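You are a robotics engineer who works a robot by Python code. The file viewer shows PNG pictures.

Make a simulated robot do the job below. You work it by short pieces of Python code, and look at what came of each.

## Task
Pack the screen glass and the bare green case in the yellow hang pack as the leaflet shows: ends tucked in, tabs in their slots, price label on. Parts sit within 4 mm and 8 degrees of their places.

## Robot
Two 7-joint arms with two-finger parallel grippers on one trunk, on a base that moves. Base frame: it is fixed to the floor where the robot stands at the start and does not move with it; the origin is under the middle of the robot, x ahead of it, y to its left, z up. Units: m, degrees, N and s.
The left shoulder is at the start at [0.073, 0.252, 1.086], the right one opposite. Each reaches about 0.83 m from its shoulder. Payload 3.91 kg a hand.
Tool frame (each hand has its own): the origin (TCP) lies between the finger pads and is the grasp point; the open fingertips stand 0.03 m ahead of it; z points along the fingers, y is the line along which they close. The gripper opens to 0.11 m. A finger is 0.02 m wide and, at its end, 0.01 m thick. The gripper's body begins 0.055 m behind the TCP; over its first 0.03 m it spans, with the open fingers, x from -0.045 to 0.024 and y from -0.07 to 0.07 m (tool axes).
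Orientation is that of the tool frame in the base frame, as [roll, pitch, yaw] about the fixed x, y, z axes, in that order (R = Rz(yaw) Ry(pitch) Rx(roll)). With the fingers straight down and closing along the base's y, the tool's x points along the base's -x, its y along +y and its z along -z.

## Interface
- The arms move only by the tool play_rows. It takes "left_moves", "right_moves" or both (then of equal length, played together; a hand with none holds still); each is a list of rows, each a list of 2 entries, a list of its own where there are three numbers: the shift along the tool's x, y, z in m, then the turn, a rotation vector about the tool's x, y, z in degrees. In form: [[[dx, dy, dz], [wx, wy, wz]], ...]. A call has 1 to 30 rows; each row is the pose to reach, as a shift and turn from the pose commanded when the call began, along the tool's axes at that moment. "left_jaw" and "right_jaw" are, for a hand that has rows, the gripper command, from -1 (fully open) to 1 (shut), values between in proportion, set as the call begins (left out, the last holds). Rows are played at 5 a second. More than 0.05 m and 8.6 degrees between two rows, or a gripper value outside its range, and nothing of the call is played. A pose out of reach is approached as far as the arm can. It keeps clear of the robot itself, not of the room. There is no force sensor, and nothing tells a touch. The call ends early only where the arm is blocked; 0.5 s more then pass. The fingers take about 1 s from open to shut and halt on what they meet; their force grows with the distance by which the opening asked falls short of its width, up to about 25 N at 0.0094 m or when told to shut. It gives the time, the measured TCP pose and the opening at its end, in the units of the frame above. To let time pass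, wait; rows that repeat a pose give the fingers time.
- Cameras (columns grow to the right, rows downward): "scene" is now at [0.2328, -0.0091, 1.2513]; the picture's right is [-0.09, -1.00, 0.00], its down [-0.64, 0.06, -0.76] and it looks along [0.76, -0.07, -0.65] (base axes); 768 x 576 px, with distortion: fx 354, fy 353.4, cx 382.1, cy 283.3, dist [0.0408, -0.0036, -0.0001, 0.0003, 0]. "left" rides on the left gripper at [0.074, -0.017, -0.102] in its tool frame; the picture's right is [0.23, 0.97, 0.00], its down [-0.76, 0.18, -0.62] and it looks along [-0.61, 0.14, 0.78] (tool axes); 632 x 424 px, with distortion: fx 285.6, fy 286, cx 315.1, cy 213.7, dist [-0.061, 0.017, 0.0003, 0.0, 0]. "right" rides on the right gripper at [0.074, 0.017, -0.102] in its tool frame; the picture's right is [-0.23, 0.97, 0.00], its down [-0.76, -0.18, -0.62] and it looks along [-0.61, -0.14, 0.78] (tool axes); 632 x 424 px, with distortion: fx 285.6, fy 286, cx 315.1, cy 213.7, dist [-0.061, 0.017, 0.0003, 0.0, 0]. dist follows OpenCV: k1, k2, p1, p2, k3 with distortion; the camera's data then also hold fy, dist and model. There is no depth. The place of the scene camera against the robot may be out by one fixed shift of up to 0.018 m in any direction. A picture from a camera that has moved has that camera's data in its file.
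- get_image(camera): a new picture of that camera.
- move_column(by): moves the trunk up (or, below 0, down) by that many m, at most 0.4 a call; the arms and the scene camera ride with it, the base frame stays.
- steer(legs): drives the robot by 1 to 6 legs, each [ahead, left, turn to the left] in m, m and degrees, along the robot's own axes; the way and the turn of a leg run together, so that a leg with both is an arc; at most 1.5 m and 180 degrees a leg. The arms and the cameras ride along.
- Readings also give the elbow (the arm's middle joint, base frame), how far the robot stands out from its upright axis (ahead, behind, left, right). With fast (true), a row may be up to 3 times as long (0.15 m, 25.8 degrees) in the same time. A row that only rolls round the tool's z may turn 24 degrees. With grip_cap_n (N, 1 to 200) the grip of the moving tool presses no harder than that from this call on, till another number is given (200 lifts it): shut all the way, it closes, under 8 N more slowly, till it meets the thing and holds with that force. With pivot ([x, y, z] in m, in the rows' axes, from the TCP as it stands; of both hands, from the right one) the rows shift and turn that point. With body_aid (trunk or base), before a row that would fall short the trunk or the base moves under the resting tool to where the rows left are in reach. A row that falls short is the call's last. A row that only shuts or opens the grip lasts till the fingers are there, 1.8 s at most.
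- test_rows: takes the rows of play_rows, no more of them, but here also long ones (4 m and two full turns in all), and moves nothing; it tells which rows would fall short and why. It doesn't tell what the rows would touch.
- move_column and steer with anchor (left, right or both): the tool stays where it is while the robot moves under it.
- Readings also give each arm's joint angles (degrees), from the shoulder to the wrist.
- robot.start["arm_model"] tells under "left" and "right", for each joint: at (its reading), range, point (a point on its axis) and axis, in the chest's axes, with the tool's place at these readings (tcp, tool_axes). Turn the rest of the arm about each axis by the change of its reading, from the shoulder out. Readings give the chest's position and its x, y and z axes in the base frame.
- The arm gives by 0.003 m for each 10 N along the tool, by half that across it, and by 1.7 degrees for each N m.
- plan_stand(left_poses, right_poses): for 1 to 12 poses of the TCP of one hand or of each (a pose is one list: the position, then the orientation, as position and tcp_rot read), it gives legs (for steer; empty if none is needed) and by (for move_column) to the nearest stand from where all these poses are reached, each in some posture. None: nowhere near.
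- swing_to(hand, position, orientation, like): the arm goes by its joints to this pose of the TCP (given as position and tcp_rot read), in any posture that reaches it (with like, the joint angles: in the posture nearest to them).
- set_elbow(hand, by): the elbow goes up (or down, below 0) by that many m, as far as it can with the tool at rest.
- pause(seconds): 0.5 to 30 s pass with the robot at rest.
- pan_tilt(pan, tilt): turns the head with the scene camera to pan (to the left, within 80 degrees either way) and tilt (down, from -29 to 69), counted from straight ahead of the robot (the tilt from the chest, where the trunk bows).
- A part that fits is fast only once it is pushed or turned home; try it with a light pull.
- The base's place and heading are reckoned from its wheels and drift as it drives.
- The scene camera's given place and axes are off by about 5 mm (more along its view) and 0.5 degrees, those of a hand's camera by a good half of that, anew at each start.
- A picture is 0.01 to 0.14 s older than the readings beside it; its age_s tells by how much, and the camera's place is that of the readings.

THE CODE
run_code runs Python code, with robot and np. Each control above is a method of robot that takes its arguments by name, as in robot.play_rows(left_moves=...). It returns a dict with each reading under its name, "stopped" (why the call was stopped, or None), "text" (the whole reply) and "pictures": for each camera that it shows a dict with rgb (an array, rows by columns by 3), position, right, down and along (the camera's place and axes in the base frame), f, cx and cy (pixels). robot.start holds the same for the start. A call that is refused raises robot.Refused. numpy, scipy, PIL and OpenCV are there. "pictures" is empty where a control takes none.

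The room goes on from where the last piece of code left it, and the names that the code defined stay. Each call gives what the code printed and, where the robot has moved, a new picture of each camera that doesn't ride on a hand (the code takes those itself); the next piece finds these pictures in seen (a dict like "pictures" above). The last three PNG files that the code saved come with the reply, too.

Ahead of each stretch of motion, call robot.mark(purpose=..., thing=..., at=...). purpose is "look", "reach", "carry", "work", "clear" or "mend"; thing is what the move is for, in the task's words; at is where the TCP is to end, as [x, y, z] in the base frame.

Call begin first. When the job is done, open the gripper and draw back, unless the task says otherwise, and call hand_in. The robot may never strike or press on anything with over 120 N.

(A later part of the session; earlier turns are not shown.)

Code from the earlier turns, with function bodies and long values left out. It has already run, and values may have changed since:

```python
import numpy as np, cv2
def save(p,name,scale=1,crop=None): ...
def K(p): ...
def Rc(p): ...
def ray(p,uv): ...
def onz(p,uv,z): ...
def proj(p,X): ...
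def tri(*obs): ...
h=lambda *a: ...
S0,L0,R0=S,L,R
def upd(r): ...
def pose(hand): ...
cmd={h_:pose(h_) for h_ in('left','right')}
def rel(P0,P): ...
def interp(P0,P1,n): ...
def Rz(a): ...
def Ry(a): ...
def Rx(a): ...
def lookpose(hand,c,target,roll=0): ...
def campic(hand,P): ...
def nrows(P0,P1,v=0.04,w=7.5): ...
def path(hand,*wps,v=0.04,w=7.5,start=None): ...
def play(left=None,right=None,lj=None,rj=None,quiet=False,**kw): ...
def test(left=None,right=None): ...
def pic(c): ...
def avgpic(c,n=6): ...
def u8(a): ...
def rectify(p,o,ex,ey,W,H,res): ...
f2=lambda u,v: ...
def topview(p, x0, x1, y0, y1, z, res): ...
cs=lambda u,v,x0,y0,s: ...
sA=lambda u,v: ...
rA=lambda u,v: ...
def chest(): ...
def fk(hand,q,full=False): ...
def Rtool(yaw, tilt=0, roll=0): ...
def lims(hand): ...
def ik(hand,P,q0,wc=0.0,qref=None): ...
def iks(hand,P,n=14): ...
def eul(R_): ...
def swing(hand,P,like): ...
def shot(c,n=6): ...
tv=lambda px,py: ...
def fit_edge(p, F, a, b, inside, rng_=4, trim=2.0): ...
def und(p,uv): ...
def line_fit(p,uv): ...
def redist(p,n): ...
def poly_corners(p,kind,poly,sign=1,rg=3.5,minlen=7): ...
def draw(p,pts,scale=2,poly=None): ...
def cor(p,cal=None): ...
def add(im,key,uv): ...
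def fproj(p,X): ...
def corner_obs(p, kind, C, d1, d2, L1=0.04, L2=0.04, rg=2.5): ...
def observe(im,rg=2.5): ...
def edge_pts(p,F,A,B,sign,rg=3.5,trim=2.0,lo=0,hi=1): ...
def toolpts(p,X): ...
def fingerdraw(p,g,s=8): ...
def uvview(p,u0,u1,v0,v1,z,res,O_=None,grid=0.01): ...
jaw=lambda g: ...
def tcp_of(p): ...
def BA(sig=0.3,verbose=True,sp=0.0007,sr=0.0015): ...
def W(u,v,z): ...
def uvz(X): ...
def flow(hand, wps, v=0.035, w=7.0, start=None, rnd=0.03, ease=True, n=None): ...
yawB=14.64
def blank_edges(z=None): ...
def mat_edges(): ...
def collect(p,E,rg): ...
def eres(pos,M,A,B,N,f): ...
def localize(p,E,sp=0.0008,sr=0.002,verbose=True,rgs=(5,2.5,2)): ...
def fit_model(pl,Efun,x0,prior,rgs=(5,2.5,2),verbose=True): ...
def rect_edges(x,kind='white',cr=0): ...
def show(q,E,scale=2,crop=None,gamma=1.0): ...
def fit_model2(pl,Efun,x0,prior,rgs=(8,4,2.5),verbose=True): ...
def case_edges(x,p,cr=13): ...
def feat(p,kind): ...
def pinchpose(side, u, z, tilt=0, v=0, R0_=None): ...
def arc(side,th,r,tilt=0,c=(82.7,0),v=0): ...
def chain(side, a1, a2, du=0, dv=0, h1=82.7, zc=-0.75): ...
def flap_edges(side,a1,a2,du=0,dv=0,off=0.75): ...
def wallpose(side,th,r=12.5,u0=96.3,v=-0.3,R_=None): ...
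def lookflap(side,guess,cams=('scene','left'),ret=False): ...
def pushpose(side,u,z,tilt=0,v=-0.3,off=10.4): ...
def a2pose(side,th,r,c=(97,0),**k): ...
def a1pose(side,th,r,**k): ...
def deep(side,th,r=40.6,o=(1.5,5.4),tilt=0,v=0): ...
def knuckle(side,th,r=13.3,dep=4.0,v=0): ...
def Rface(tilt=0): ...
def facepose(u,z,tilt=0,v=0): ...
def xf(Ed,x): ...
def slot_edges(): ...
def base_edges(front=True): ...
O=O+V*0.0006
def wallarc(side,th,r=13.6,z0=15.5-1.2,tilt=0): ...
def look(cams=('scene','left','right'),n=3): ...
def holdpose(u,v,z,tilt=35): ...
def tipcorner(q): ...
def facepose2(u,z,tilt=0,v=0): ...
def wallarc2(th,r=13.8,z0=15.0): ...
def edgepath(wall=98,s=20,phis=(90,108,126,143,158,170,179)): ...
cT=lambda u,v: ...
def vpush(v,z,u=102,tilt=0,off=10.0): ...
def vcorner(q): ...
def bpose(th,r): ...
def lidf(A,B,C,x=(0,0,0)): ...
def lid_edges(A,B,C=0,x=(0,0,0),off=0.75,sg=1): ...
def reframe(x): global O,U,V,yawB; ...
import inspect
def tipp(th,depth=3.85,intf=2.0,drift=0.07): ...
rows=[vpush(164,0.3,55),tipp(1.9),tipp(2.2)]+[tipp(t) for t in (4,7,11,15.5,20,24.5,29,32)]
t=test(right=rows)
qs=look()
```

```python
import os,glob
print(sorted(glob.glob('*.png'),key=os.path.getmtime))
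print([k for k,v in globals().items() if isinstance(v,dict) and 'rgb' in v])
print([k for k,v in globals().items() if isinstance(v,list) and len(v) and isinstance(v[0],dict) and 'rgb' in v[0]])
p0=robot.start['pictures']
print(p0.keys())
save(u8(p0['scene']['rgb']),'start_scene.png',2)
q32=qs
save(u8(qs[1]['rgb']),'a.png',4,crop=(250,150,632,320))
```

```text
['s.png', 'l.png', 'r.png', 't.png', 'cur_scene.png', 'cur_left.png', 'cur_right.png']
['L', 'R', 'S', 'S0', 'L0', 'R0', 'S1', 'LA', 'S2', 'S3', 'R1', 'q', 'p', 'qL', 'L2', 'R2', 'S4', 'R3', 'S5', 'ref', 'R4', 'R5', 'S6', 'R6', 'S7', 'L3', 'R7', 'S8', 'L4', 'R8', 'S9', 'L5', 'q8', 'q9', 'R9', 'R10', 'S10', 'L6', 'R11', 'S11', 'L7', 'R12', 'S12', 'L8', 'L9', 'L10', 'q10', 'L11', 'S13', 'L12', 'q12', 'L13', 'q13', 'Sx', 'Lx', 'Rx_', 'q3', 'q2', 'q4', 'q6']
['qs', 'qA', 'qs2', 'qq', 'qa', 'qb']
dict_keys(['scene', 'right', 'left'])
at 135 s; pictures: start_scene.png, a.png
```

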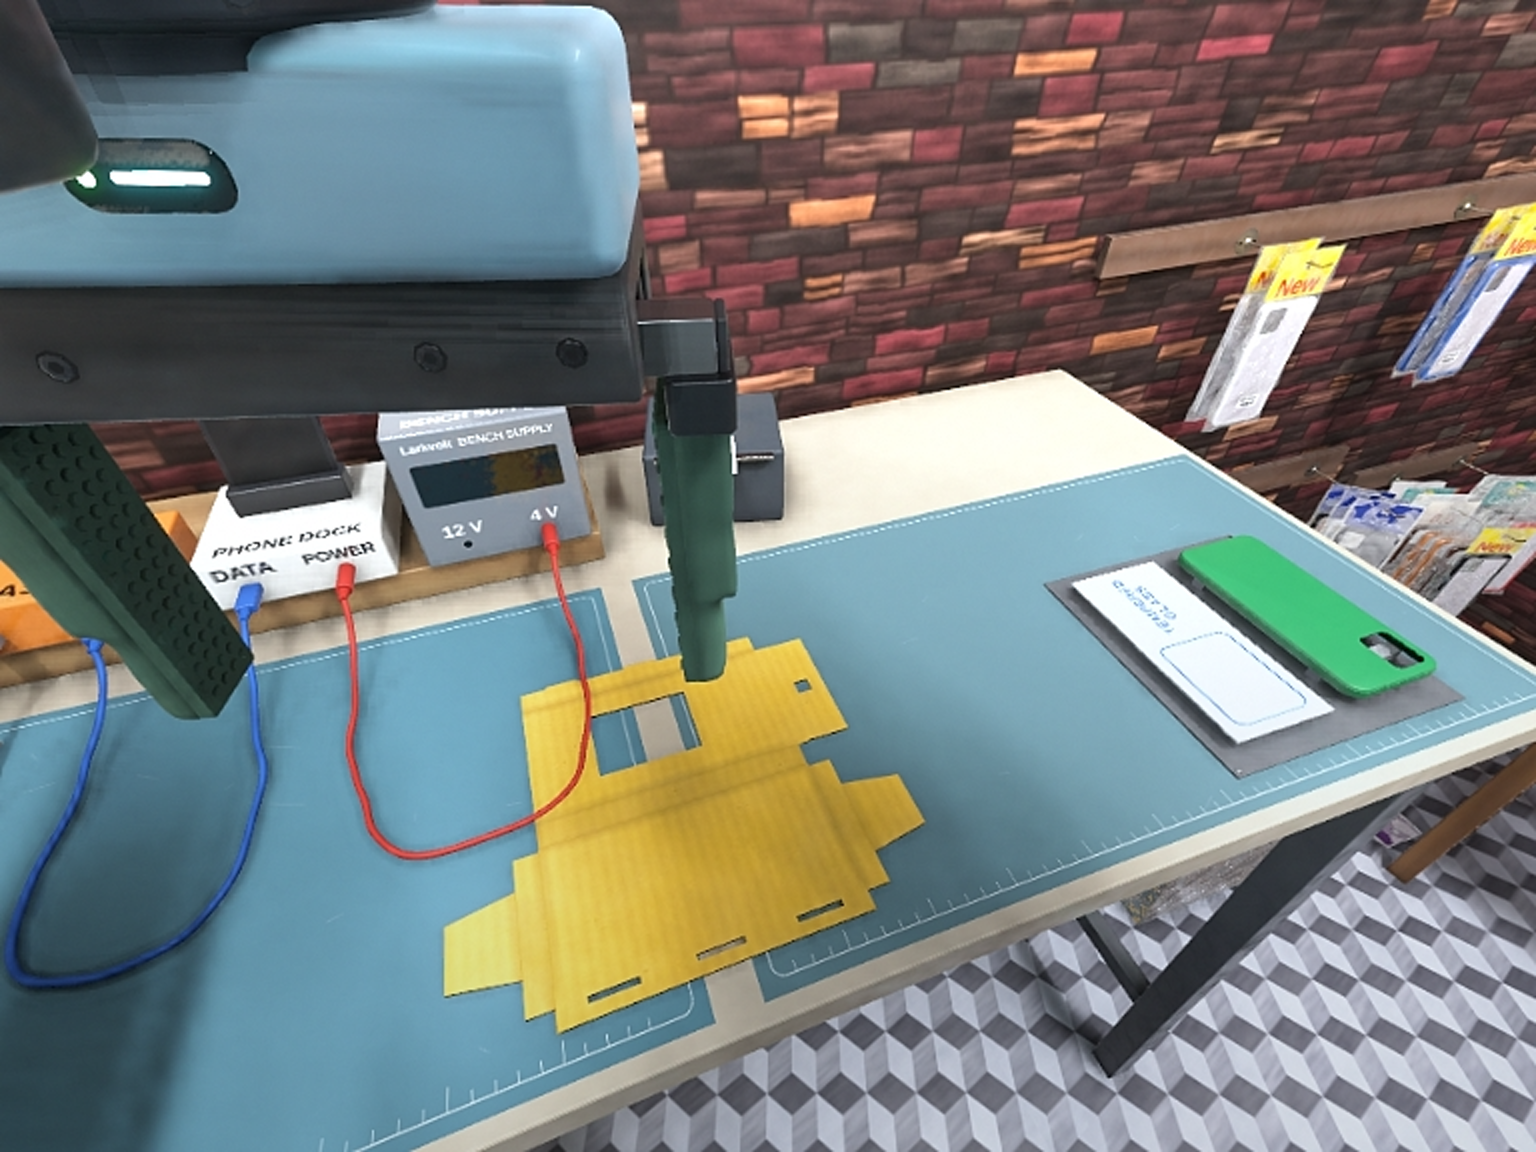

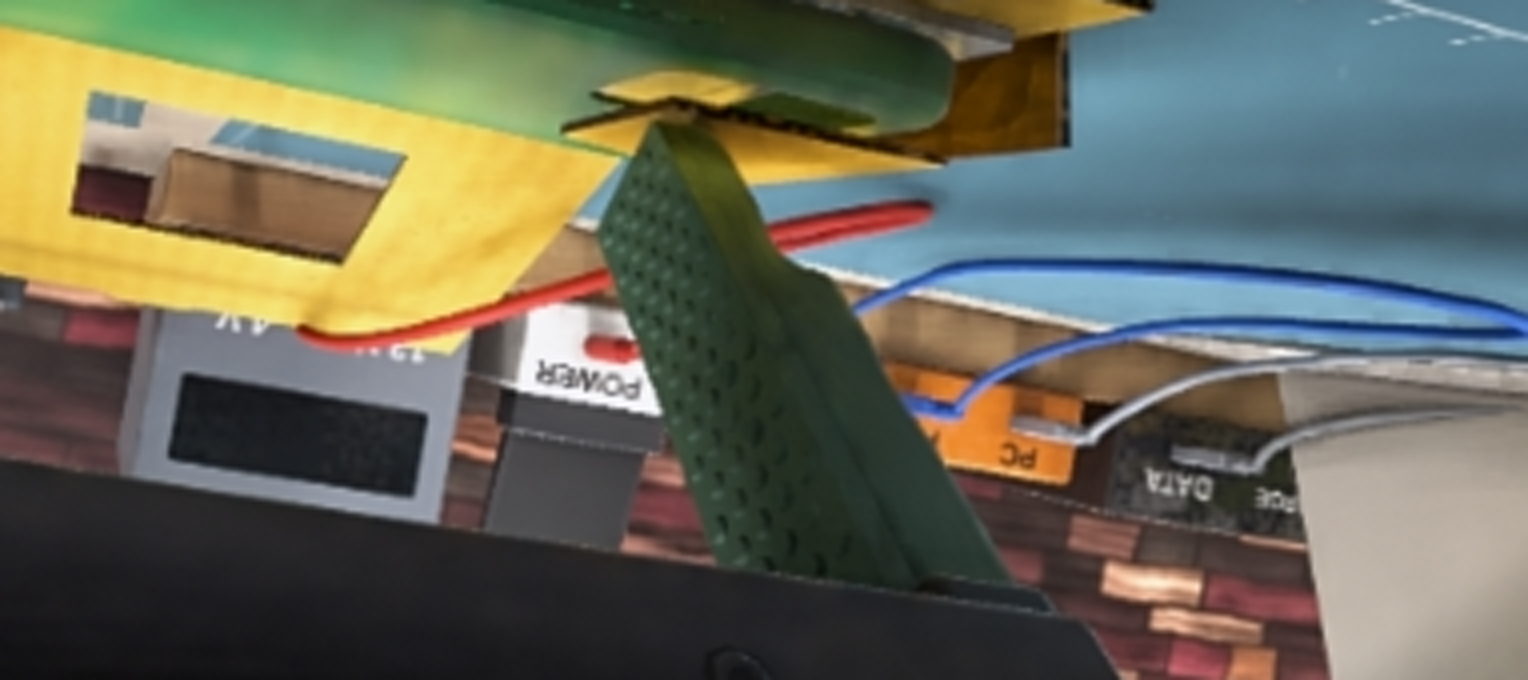

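```python
def redmask(q):
    im=np.clip(q['rgb'],0,255).astype(np.float32)
    return (im[...,0]>110)&(im[...,0]>2.0*im[...,1])&(im[...,0]>2.0*im[...,2])
qS,qL_,qR=q32
for q in q32: print(q['cam'],uvz(q['position']))
from scipy import ndimage as ndi
def centre_rows(q,box,step=6,axis=0):
    m=redmask(q); x0,y0,x1,y1=box; out=[]
    if axis==0:
        for y in range(y0,y1,step):
            xs=np.nonzero(m[y,x0:x1])[0]
            if len(xs): out.append((x0+xs.mean(),y))
    else:
        for x in range(x0,x1,step):
            ys=np.nonzero(m[y0:y1,x])[0]
            if len(ys): out.append((x,y0+ys.mean()))
    return np.array(out)
r1=centre_rows(qR,(0,10,200,200),10); r1=r1[r1[:,1]<180]
r2=centre_rows(qR,(135,180,200,280),8)
r3=centre_rows(qR,(0,180,135,290),10,1)
print(r1.round(0).tolist(),r2.round(0).tolist(),r3.round(0).tolist())
def match(qa,pts,qb,box):
    m=redmask(qb).copy(); mm=np.zeros_like(m); mm[box[1]:box[3],box[0]:box[2]]=True; m&=mm
    dt=ndi.distance_transform_edt(m)
    for p_ in pts:
        d=ray(qa,[p_])[0]; ts=np.arange(0.05,0.5,0.0005); X=qa['position']+ts[:,None]*d
        X=X[X[:,2]>0.858]; uv=proj(qb,X); ok=(uv[:,0]>0)&(uv[:,0]<m.shape[1]-1)&(uv[:,1]>0)&(uv[:,1]<m.shape[0]-1)
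        X=X[ok];uv=uv[ok]; val=ndi.map_coordinates(dt,[uv[:,1],uv[:,0]],order=1)
        lab,n=ndi.label(val>0.5)
        print(np.round(p_),[uvz(X[lab==i+1].mean(0)).tolist() for i in range(n)])
print('scene'); match(qR,np.r_[r1,r2],qS,(245,190,290,256))
print('left'); match(qR,np.r_[r2,r3],qL_,(320,190,500,245))
x=fit_model2([qL_],lambda x,p:xf(base_edges(False),x),[0,0,0],[3,3,2])
xa=fit_model2(q32,lambda y,p:lid_edges(y[0],y[1],y[2],x),[15,15,0],[10,10,5],rgs=(10,5,2.5))
save(show(qR,lid_edges(*xa,x)),'r.png'); save(show(qL_,lid_edges(*xa,x)+xf(base_edges(False),x)),'l.png')
```

```text
scene [ -27.1 -206.7  385.3]
left [  18.7 -153.5   44.6]
right [ 77.4 230.6 185.8]
[[14.0, 10.0], [22.0, 20.0], [28.0, 30.0], [44.0, 40.0], [54.0, 50.0], [66.0, 60.0], [75.0, 70.0], [84.0, 80.0], [92.0, 90.0], [99.0, 100.0], [106.0, 110.0], [112.0, 120.0], [119.0, 130.0], [125.0, 140.0], [131.0, 150.0], [136.0, 160.0], [140.0, 170.0]] [[144.0, 180.0], [147.0, 188.0], [150.0, 196.0], [152.0, 204.0], [155.0, 212.0], [159.0, 220.0], [164.0, 228.0], [168.0, 236.0], [172.0, 244.0], [174.0, 252.0], [178.0, 260.0], [182.0, 268.0], [169.0, 276.0]] [[0.0, 190.0], [10.0, 197.0], [20.0, 205.0], [30.0, 212.0], [40.0, 219.0], [50.0, 226.0], [60.0, 232.0], [70.0, 239.0], [80.0, 245.0], [90.0, 252.0], [100.0, 258.0], [110.0, 264.0], [120.0, 268.0], [130.0, 273.0]]
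scene
[14. 10.] [[-42.2, 257.3, 47.2]]
[22. 20.] [[-41.4, 253.7, 47.8]]
[28. 30.] [[-41.7, 250.2, 47.6]]
[44. 40.] [[-43.3, 246.2, 41.8]]
[54. 50.] [[-43.7, 241.9, 39.2]]
[66. 60.] [[-43.6, 237.1, 36.9]]
[75. 70.] [[-43.1, 232.2, 36.0]]
[84. 80.] [[-43.0, 227.1, 35.0]]
[92. 90.] [[-42.8, 221.9, 34.4]]
[ 99. 100.] [[-41.9, 216.6, 35.0]]
[106. 110.] [[-41.1, 211.2, 35.7]]
[112. 120.] [[-40.3, 205.8, 36.8]]
[119. 130.] [[-39.6, 200.2, 37.9]]
[125. 140.] [[-38.5, 194.7, 39.6]]
[131. 150.] [[-37.6, 189.1, 41.3]]
[136. 160.] [[-37.0, 183.5, 43.3]]
[140. 170.] [[-36.7, 178.0, 45.3]]
[144. 180.] [[-36.8, 172.6, 47.5]]
[147. 188.] [[-37.0, 168.1, 49.0]]
[150. 196.] [[-37.5, 163.5, 50.5]]
[152. 204.] [[-37.9, 159.0, 52.2]]
[155. 212.] [[-38.0, 154.4, 54.1]]
[159. 220.] []
[164. 228.] []
[168. 236.] []
[172. 244.] []
[174. 252.] []
[178. 260.] []
[182. 268.] []
[169. 276.] []
left
[144. 180.] []
[147. 188.] []
[150. 196.] []
[152. 204.] []
[155. 212.] []
[159. 220.] []
[164. 228.] [[-38.3, 142.9, 55.6]]
[168. 236.] [[-39.3, 136.5, 55.7]]
[172. 244.] [[-40.7, 130.0, 56.0]]
[174. 252.] [[-43.3, 122.5, 55.4]]
[178. 260.] [[-45.5, 114.3, 54.5]]
[182. 268.] [[-49.0, 104.8, 52.8], [-52.3, 101.6, 49.4]]
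[169. 276.] [[-83.3, 80.1, 33.5]]
[  0. 190.] [[-197.6, 174.3, 0.2]]
[ 10. 197.] [[-195.0, 166.9, 0.7]]
[ 20. 205.] [[-195.0, 157.9, -0.1]]
[ 30. 212.] [[-194.0, 149.0, -0.6]]
[ 40. 219.] [[-186.4, 142.5, 2.7], [-192.0, 140.7, -1.1]]
[ 50. 226.] [[-124.6, 156.1, 44.1], [-188.3, 132.6, -0.5]]
[ 60. 232.] [[-122.4, 149.2, 44.3], [-186.5, 123.1, -1.1]]
[ 70. 239.] [[-119.9, 142.5, 44.4], [-182.5, 114.5, -0.5]]
[ 80. 245.] [[-116.9, 135.9, 44.5], [-173.7, 108.2, 3.2], [-179.2, 105.5, -0.7]]
[ 90. 252.] [[-114.5, 128.3, 44.7], [-171.3, 98.0, 3.0], [-175.0, 96.0, 0.2]]
[100. 258.] [[-111.9, 120.7, 44.7], [-169.2, 87.4, 2.0]]
[110. 264.] [[-108.3, 114.1, 44.6], [-159.4, 82.1, 5.7], [-162.7, 79.9, 3.2]]
[120. 268.] [[-104.3, 107.5, 44.6], [-155.5, 72.8, 4.8]]
[130. 273.] [[-100.2, 101.0, 44.4], [-147.4, 66.5, 6.8]]
fit [ 0.42 -1.34 -0.64] n 497 med 0.12
fit [13.11 17.4  -1.97] n 1085 med 0.33
at 135 s; pictures: r.png, l.png
```

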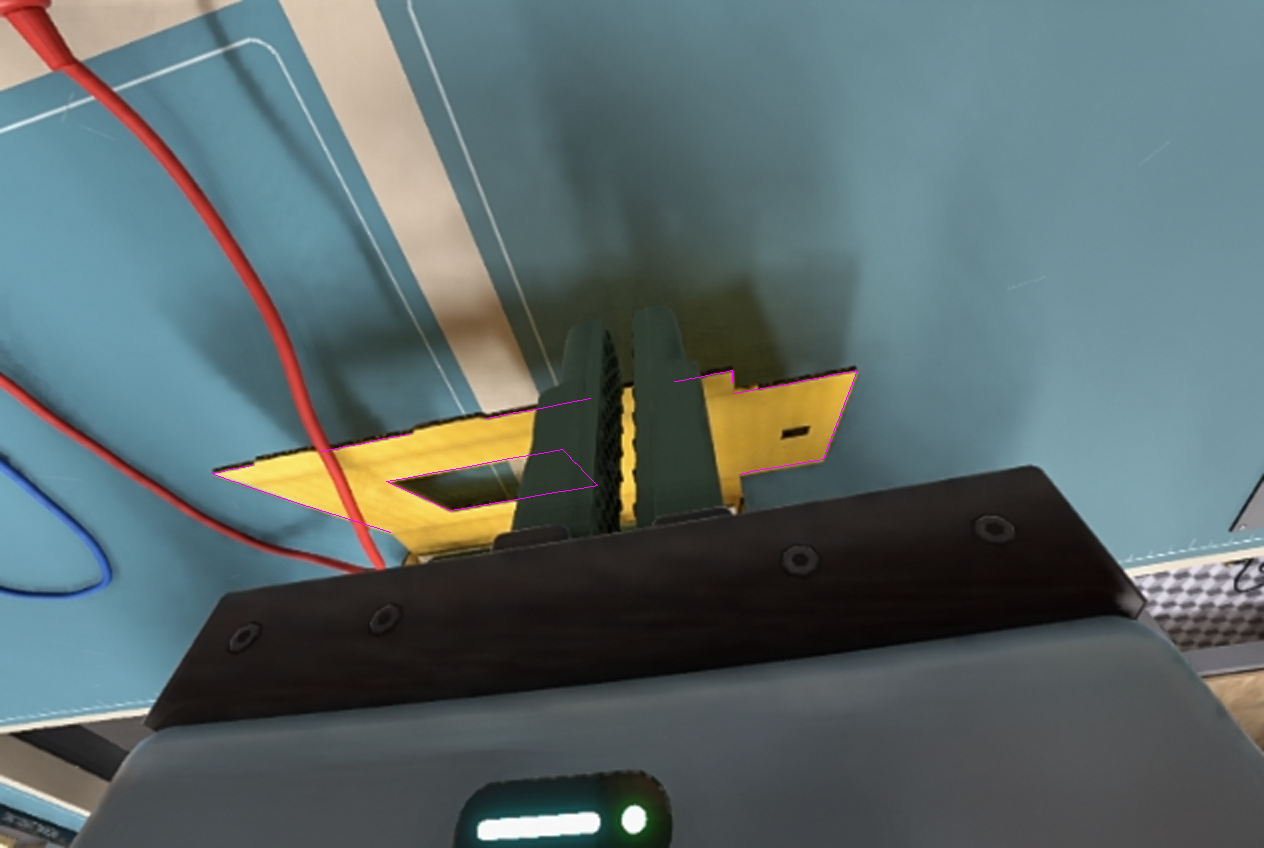

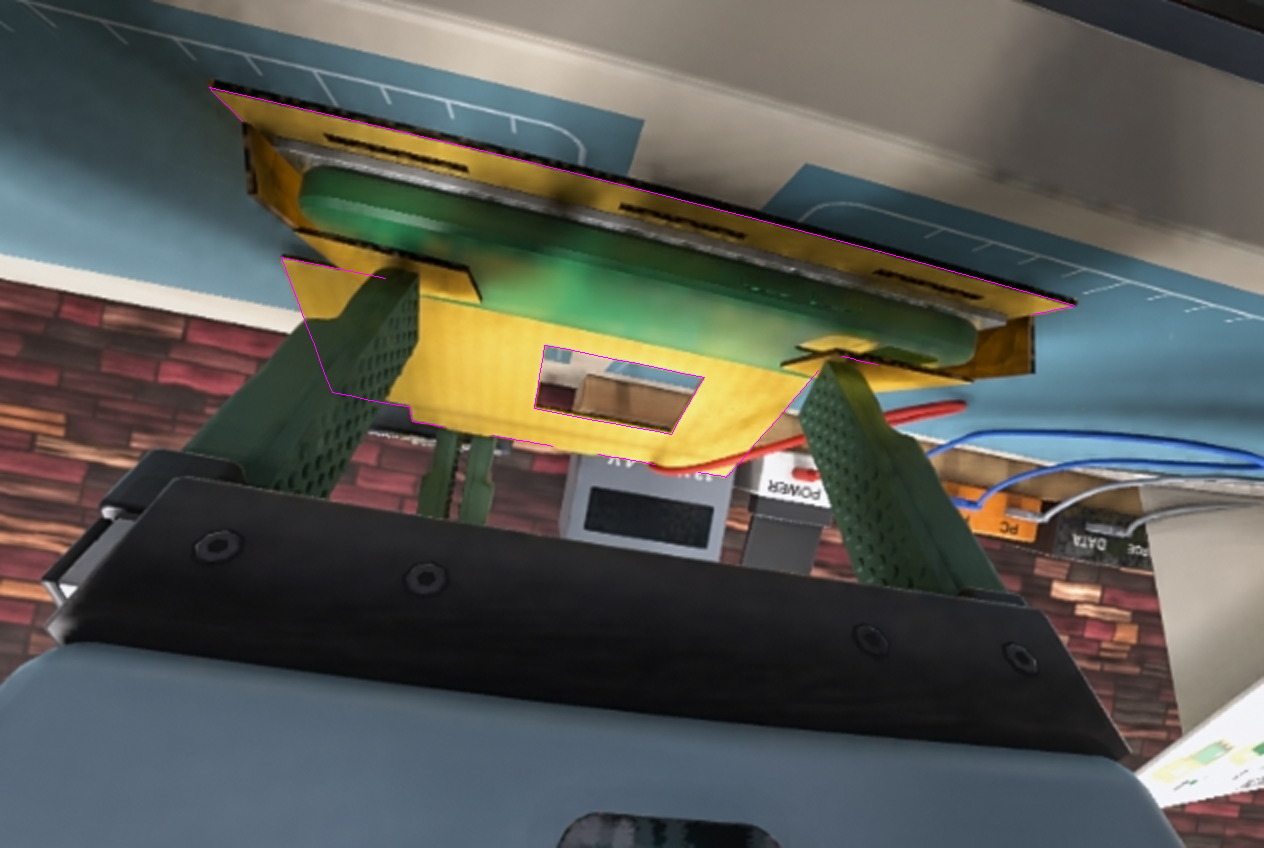

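```python
reframe(x); print(O,yawB)
def tipv(A,ph): 
    a,p_=np.radians([A,ph]); return 42.8+16.6*np.cos(a)+102.9*np.cos(p_),0.75+16.6*np.sin(a)+102.9*np.sin(p_)
def tp(ph,dv,depth,fa=0.47,u=55):
    v,z=tipv(ph*fa,ph); return vpush(v+1.2+dv,z-depth,u)
print(uvz(cmd['right'][0]),uvz(tp(30.5,-3,4.5)[0]))
rows=[tp(33,-2.8,4.7),tp(39,-2.2,5),tp(46,-2,6),tp(53,-2,7),tp(59,-2,8),tp(62,-2,9),tp(62,-2,9),tp(58,-1,10),tp(50,-0.5,12),tp(42,0,14),tp(36,2,18),tp(33,4,22)]
t=test(right=rows); print(t); assert t.startswith('every')
robot.mark(purpose='work',thing='front panel of the yellow hang pack (fold up)',at=list(map(float,rows[-1][0])))
play(right=rows)
qs=look(); qS,qL_,qR=qs
x=fit_model2([qL_],lambda x,p:xf(base_edges(False),x),[0,0,0],[3,3,2])
xa=fit_model2(qs,lambda y,p:lid_edges(y[0],y[1],y[2],x),[17,19,0],[10,10,5],rgs=(14,8,5,2.5))
save(show(qR,lid_edges(*xa,x)),'r.png'); save(show(qL_,lid_edges(*xa,x)+xf(base_edges(False),x)),'l.png')
```

```text
[0.4257 0.014  0.8617] 13.674263148946697
[ 52.9 155.7  80.1] [ 55.  155.7  81.4]
every row is in reach
right pos [ 0.5942 -0.0028  0.9288] err mm [-0.2 -1.3 -0.9] rot err [-0.1 -0.1 -0.3] gap 0.006 q [119.8, 3.9, -87.3, 61.5, 88.8, -92.6, -135.9]
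fit [-0.   -0.32 -0.16] n 498 med 0.11
fit [ 6.36 22.58 28.94] n 1010 med 0.4
at 138 s; pictures: scene, r.png, l.png
```

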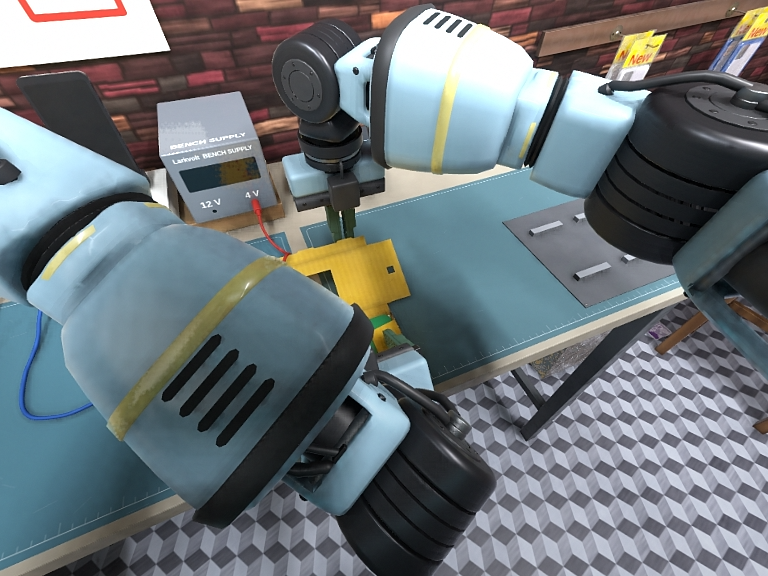

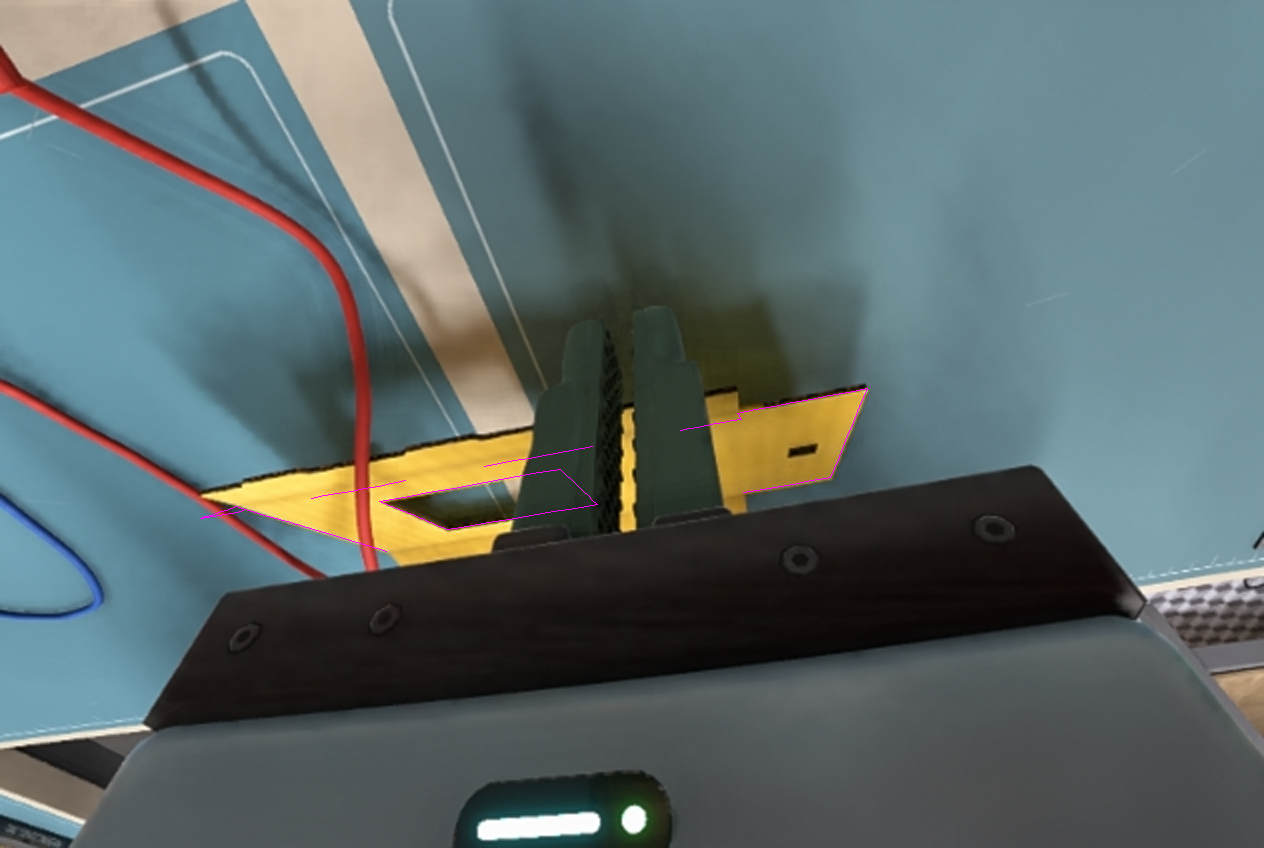

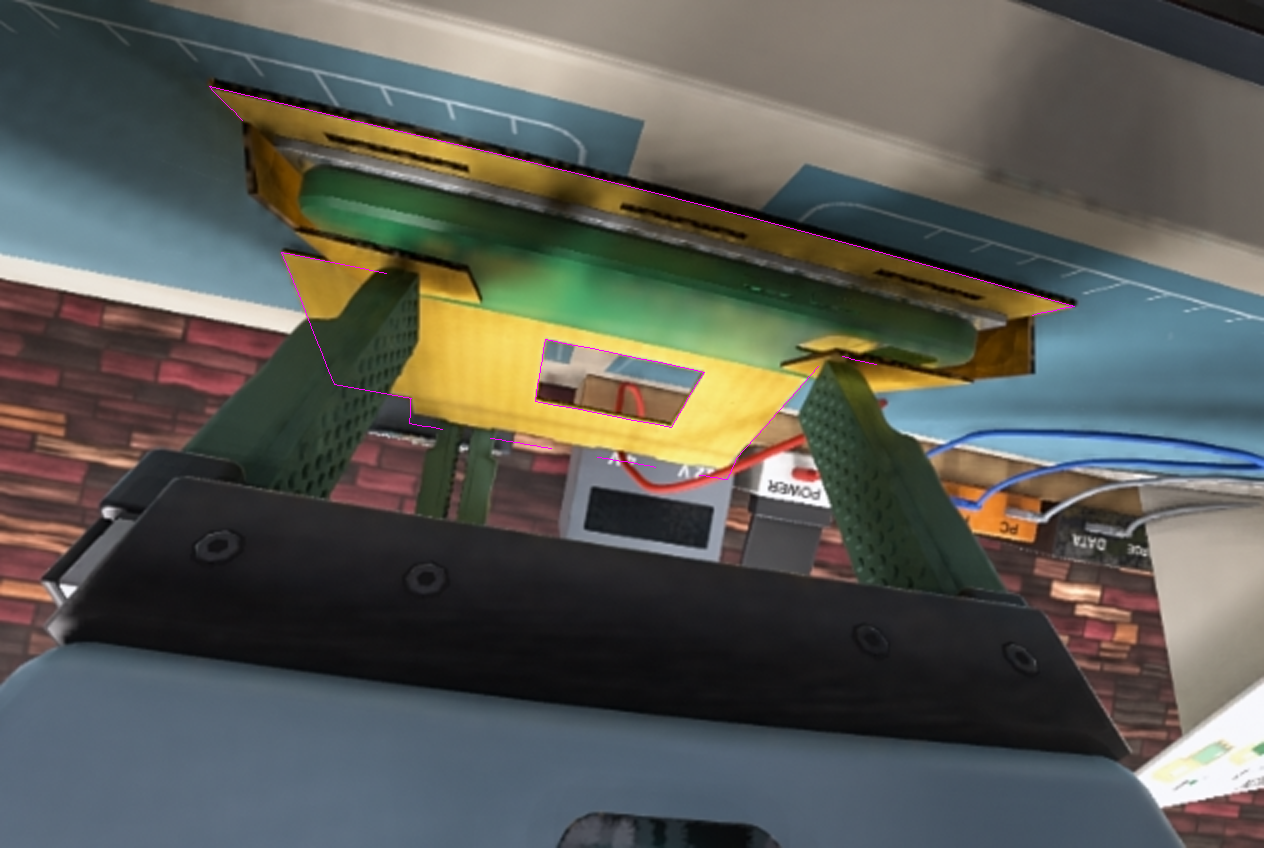

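```python
xa=fit_model2(qs,lambda y,p:lid_edges(y[0],y[1],y[2],x),[6.4,22.6,0],[3,3,3],rgs=(5,2.5))
r1=centre_rows(qR,(0,20,165,130),12,1); r2=centre_rows(qR,(160,135,200,284),10)
print('scene'); match(qR,np.r_[r1,r2],qS,(245,190,300,262))
print('left'); match(qR,np.r_[r1[8:],r2],qL_,(300,185,450,250))
save(u8(qS['rgb']),'a.png',5,crop=(200,160,420,330))
```

```text
fit [ 6.38 22.54 -0.17] n 1116 med 0.37
scene
[ 0. 37.] [[-45.6, 252.5, 46.2]]
[12. 46.] [[-46.1, 249.3, 43.6]]
[24. 52.] [[-46.8, 246.7, 39.8]]
[36. 57.] [[-46.9, 244.0, 36.0]]
[48. 63.] [[-46.8, 240.8, 32.4]]
[60. 69.] [[-46.2, 237.4, 29.1]]
[72. 75.] [[-46.0, 233.6, 24.9]]
[84. 81.] [[-44.5, 229.6, 21.9]]
[96. 87.] [[-42.5, 225.4, 19.3]]
[108.  92.] [[-40.8, 221.0, 15.8]]
[120.  98.] [[-38.0, 216.3, 13.6]]
[132. 104.] [[-35.3, 211.3, 10.8]]
[144. 112.] [[-31.8, 205.3, 10.0]]
[156. 122.] [[-28.0, 198.6, 10.1]]
[167. 135.] [[-27.3, 189.1, 7.9]]
[172. 145.] [[-23.3, 184.9, 15.5], [-25.8, 183.6, 11.6], [-28.5, 182.2, 7.3]]
[174. 155.] [[-21.9, 180.2, 20.2]]
[176. 165.] []
[178. 175.] []
[180. 185.] []
[181. 195.] []
[181. 205.] []
[181. 215.] [[-22.2, 154.1, 45.1]]
[180. 225.] [[-23.5, 149.9, 48.9], [-25.7, 148.0, 46.2], [-28.2, 145.9, 43.1]]
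[180. 235.] [[-24.9, 145.2, 52.0], [-28.3, 142.2, 48.0]]
[180. 245.] [[-26.7, 140.2, 54.8]]
[181. 255.] [[-26.9, 136.3, 59.1]]
[182. 265.] [[-27.1, 132.1, 63.1]]
[184. 275.] [[-27.1, 127.8, 67.0]]
left
[96. 87.] [[-42.1, 225.4, 19.9]]
[108.  92.] [[-40.3, 221.1, 16.4]]
[120.  98.] [[-29.2, 217.8, 25.7], [-38.0, 216.3, 13.6]]
[132. 104.] [[-27.2, 213.0, 22.4], [-35.2, 211.3, 11.0]]
[144. 112.] [[-25.7, 207.0, 19.1], [-31.8, 205.3, 10.0]]
[156. 122.] [[-25.8, 199.3, 13.4]]
[167. 135.] [[-23.7, 190.7, 13.7]]
[172. 145.] [[-23.7, 184.7, 14.9]]
[174. 155.] [[-22.6, 179.8, 19.2], [-26.7, 177.5, 12.8]]
[176. 165.] [[-22.1, 175.2, 23.5], [-28.2, 171.5, 14.2]]
[178. 175.] [[-21.9, 170.5, 27.3], [-29.1, 165.7, 16.6]]
[180. 185.] [[-30.0, 160.1, 19.5]]
[181. 195.] [[-30.3, 155.3, 23.9]]
[181. 205.] [[-31.2, 150.6, 28.2]]
[181. 215.] []
[180. 225.] []
[180. 235.] [[-23.9, 146.1, 53.2]]
[180. 245.] [[-25.6, 141.2, 56.1]]
[181. 255.] [[-27.9, 135.3, 58.0]]
[182. 265.] [[-30.1, 129.1, 60.0]]
[184. 275.] [[-32.1, 122.6, 61.9]]
at 138 s; pictures: a.png
```

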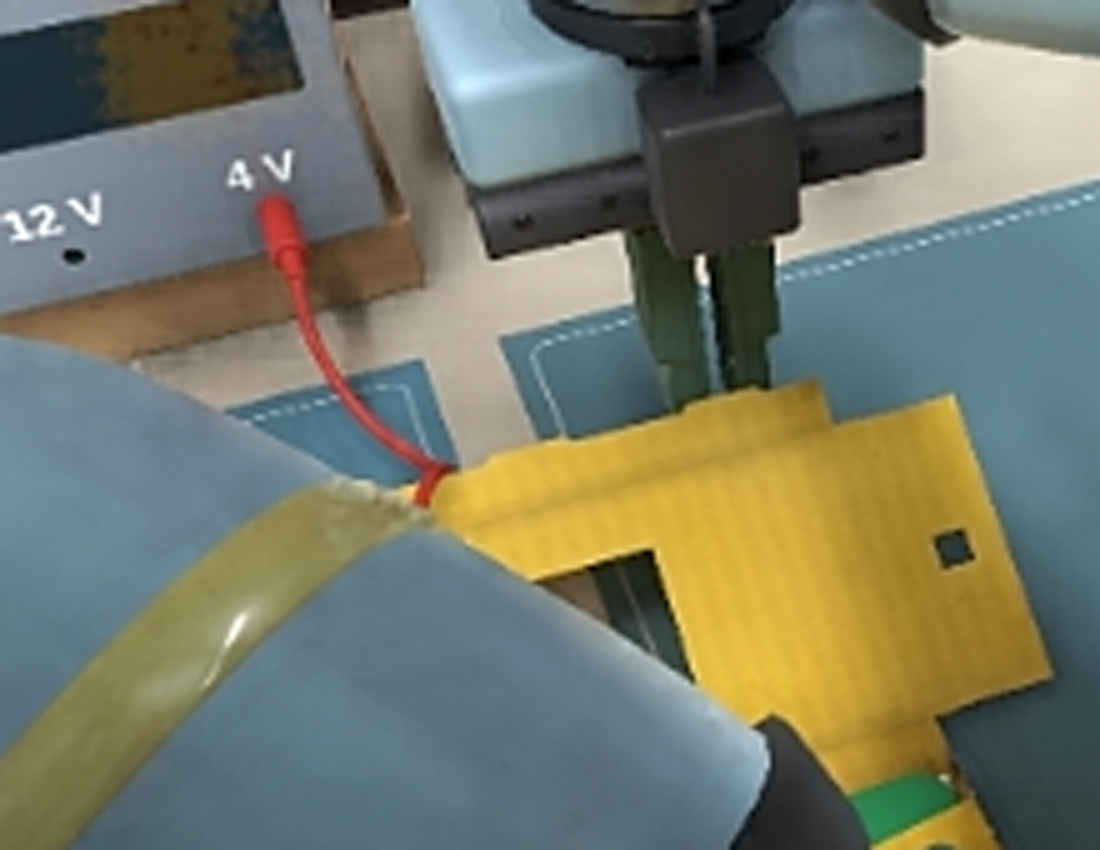

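```python
rows=flow('right',[vpush(160.5,16,40),vpush(160.5,10,10),vpush(160.5,10,-48)],v=0.016,rnd=0.01)
print(len(rows)); t=test(right=rows); print(t); assert t.startswith('every')
robot.mark(purpose='work',thing='red lead lying on the yellow hang pack (sweep it off)',at=list(map(float,rows[-1][0])))
play(right=rows,rj=-1)
qs=look(); qS,qL_,qR=qs
xa=fit_model2(qs,lambda y,p:lid_edges(y[0],y[1],y[2],x),[5,20,0],[5,5,3],rgs=(12,8,5,2.5))
save(show(qR,lid_edges(*xa,x)),'r.png'); save(show(qL_,lid_edges(*xa,x)+xf(base_edges(False),x)),'l.png')
```

```text
9
every row is in reach
right pos [0.5805 0.1008 0.9009] err mm [ 0.5 -0.1  0.4] rot err [-0.2 -0.1 -0.4] gap 0.1093 q [118.2, -14.9, -89.0, 41.2, 87.9, -89.9, -137.2]
fit [ 2.03 17.24 -3.22] n 1095 med 0.38
at 140 s; pictures: scene, r.png, l.png
```

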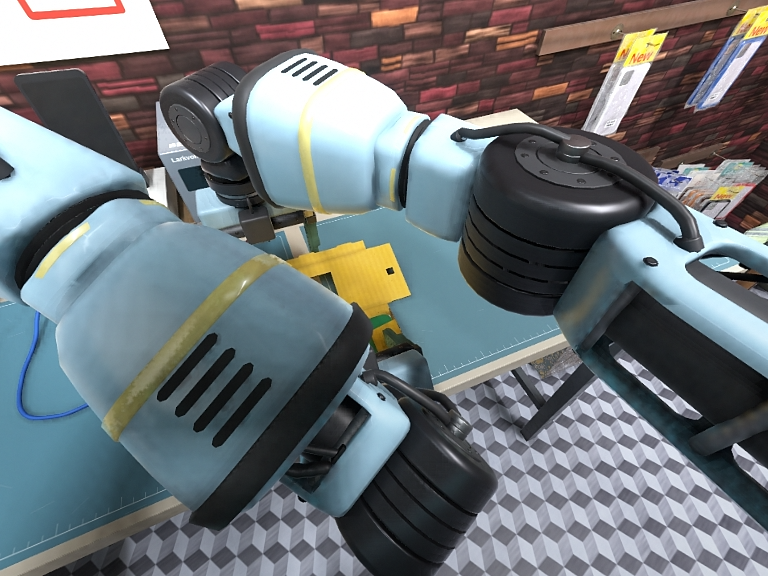

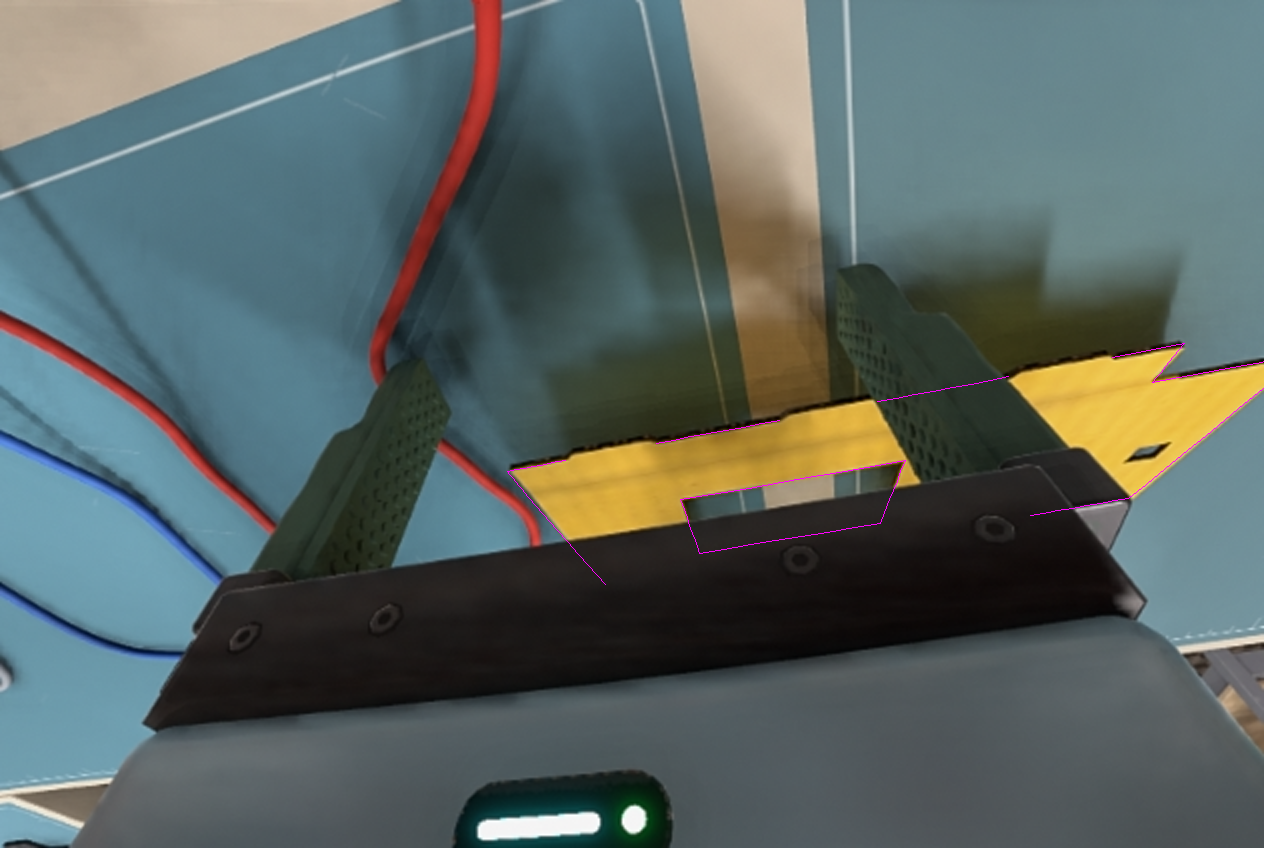

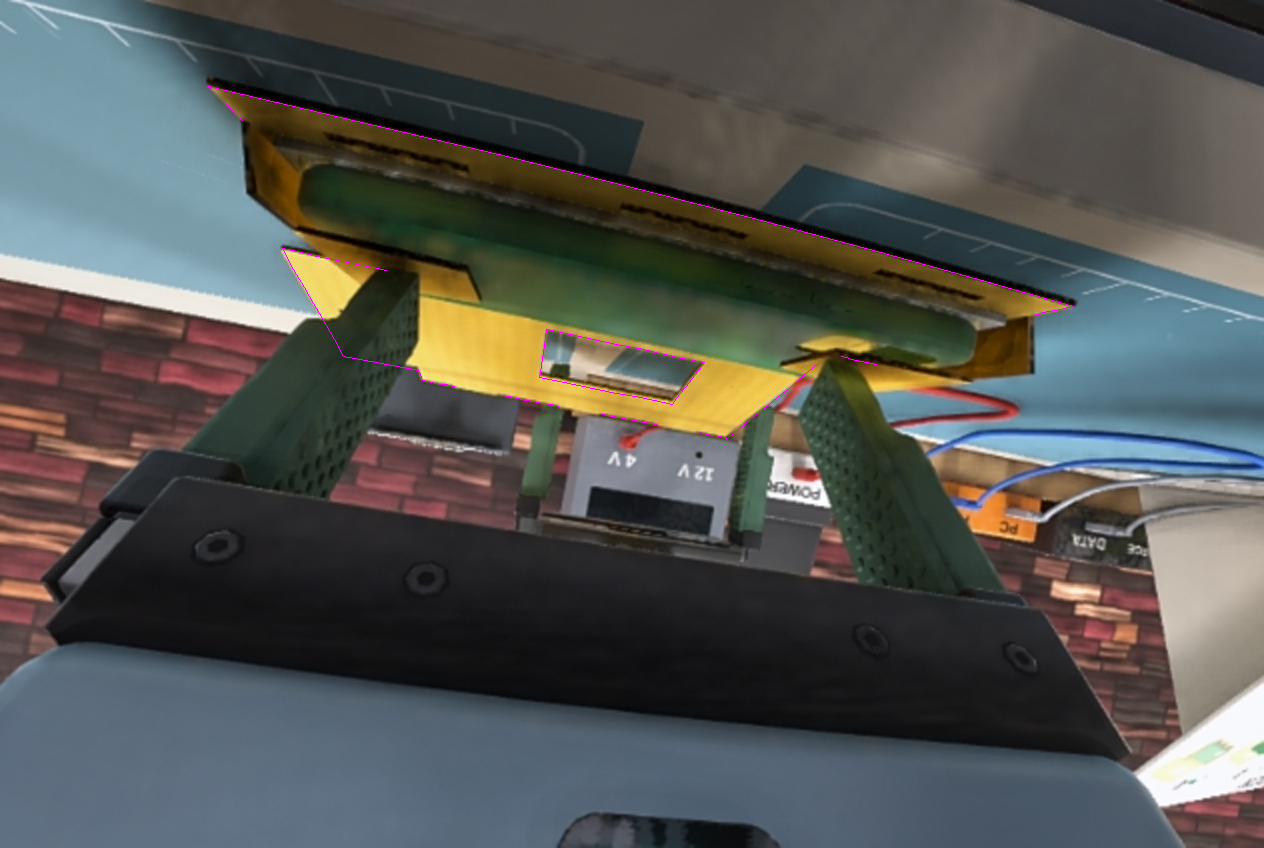

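```python
def redpts(q,box,z=2,step=7):
    m=redmask(q); mm=np.zeros_like(m); mm[box[1]:box[3],box[0]:box[2]]=True; m=m&mm
    ys,xs=np.nonzero(m); return uvz(onz(q,np.c_[xs,ys].astype(float),0.8605+z/1000))
s0=dict(robot.start['pictures']['scene']); s0['cam']='scene'
try:
    P0=redpts(cor(S0) if 'cam' in S0 else S0,(160,275,310,440))
except Exception as e:
    print(e)
P0=redpts(s0,(160,300,310,440))
P1=redpts(qR,(0,0,300,290)); P2=redpts(qL_,(380,180,520,216))
import matplotlib
matplotlib.use('Agg')
import matplotlib.pyplot as plt
fig,ax=plt.subplots(figsize=(8,8))
ax.plot(P0[:,0],P0[:,1],'k.',ms=2);ax.plot(P1[:,0],P1[:,1],'r.',ms=2);ax.plot(P2[:,0],P2[:,1],'g.',ms=2)
ax.plot([-83,83,83,-83,-83],[-52,-52,160,160,-52]);ax.set_xlim(-280,120);ax.set_ylim(-70,330);ax.grid();fig.savefig('a.png')
```

```text
Traceback (most recent call last):
  File "code79", line 11, in <module>
    import matplotlib
ModuleNotFoundError: No module named 'matplotlib'
at 140 s; pictures: none, as the robot has not moved
```

```python
def leadplot(sets,name='a.png'):
    im=np.full((900,900,3),255,np.uint8); T=lambda u,v:(int((u+300)*2),int((340-v)*2))
    for g in range(-300,151,50): cv2.line(im,T(g,-110),T(g,340),(220,220,220),1); cv2.putText(im,str(g),T(g,-100),0,0.4,(0,0,0))
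    for g in range(-100,341,50): cv2.line(im,T(-300,g),T(150,g),(220,220,220),1); cv2.putText(im,str(g),T(-298,g),0,0.4,(0,0,0))
    cv2.rectangle(im,T(-83,-52),T(83,43),(200,160,0),1); cv2.rectangle(im,T(-83,43),T(83,160),(200,160,0),1)
    for P,c in sets:
        for p_ in P: cv2.circle(im,T(p_[0],p_[1]),1,c,-1)
    save(im,name)
leadplot([(P0,(0,0,0)),(P1,(255,0,0)),(P2,(0,160,0))])
```

```text
at 140 s; pictures: a.png
```

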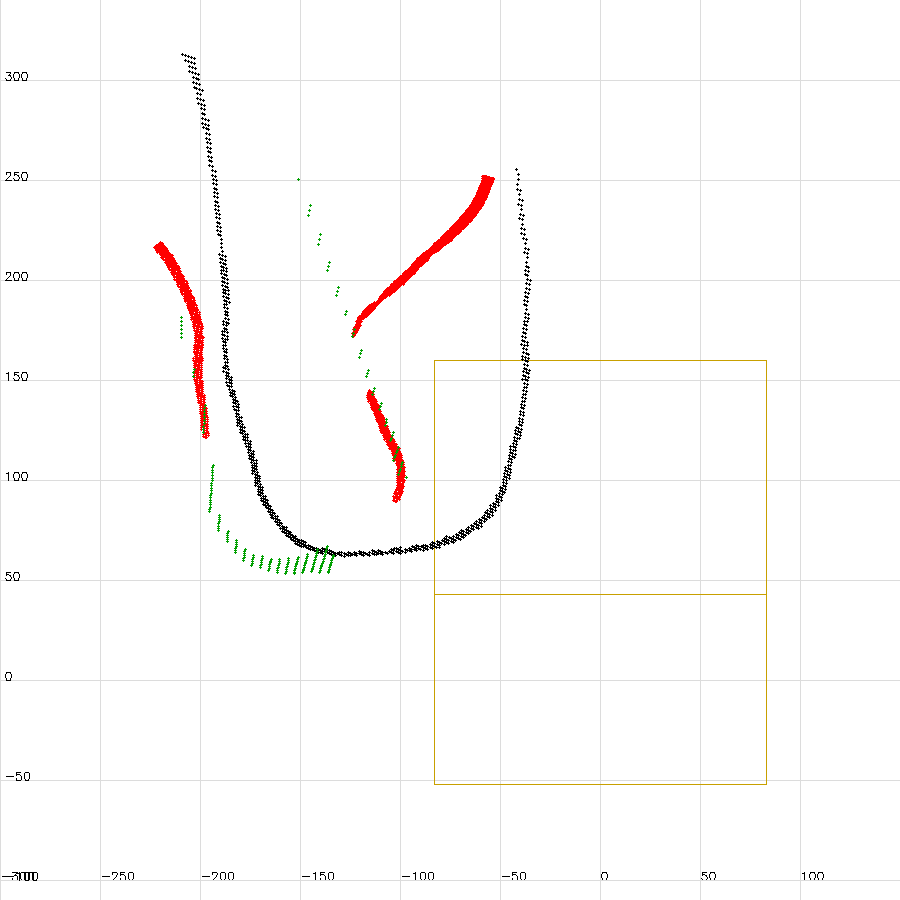

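```python
reframe(x)
PH=[19,37,58,87,102,140,165,180]; AA=[2,11,28,48,57,80,90,92]
def lp(ph,dv=0,depth=24,u=55,A=None,dz=0,d=None):
    A=np.interp(ph,PH,AA) if A is None else A
    if ph<=90:
        v,z=tipv(A,ph); return vpush(v+1.2+dv+0.75*np.sin(np.radians(ph)),z-depth+dz,u)
    a,p_=np.radians([A,ph]); d=102.9-depth if d is None else d
    v=42.8+16.6*np.cos(a)+d*np.cos(p_)+0.75*np.sin(p_); z=0.75+16.6*np.sin(a)+d*np.sin(p_)-0.75*np.cos(p_)
    return vpush(v+1.2+dv,z+dz,u)
print(uvz(lp(19)[0]),uvz(cmd['right'][0]))
r1=flow('right',[vpush(161.5,11,-20),vpush(161.5,11,45),vpush(159,11,55)],v=0.02,rnd=0.01)
r2=[lp(19.3,-1.8),lp(22,-2.2),lp(27,-2.3),lp(34,-2),lp(42,-1.2),lp(51,-0.5),lp(60,0),lp(69,0),lp(78,0),lp(86,0),lp(92,0),lp(95,0)]
rows=r1+r2; print(len(rows)); t=test(right=rows); print(t); assert t.startswith('every')
robot.mark(purpose='work',thing='spine and front panel of the yellow hang pack (fold up)',at=list(map(float,rows[-1][0])))
play(right=rows,rj=jaw(0.006))
qs=look(); qS,qL_,qR=qs
x=fit_model2([qL_],lambda x,p:xf(base_edges(False),x),[0,0,0],[3,3,2])
xa=fit_model2(qs[:2],lambda y,p:lid_edges(y[0],y[1],y[2],x),[50,45,0],[10,10,3],rgs=(14,8,5,2.5))
save(show(qR,lid_edges(*xa,x)),'r.png'); save(show(qL_,lid_edges(*xa,x)+xf(base_edges(False),x)),'l.png');save(show(qS,lid_edges(*xa,x),3,crop=(180,120,520,420)),'s.png')
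```

```text
[ 55.  168.1  39.6] [-48.5 170.7  38.8]
19
every row is in reach
right pos [ 0.4946 -0.026   0.9819] err mm [ 0.1  0.  -1.2] rot err [-0.1 -0.1 -0.4] gap 0.0479 q [123.7, 16.3, -84.6, 92.6, 94.5, -96.4, -116.4]
fit [ 0.64 -0.6  -0.6 ] n 501 med 0.11
fit [64.39 31.39  1.16] n 209 med 0.11
at 147 s; pictures: scene, r.png, l.png, s.png
```

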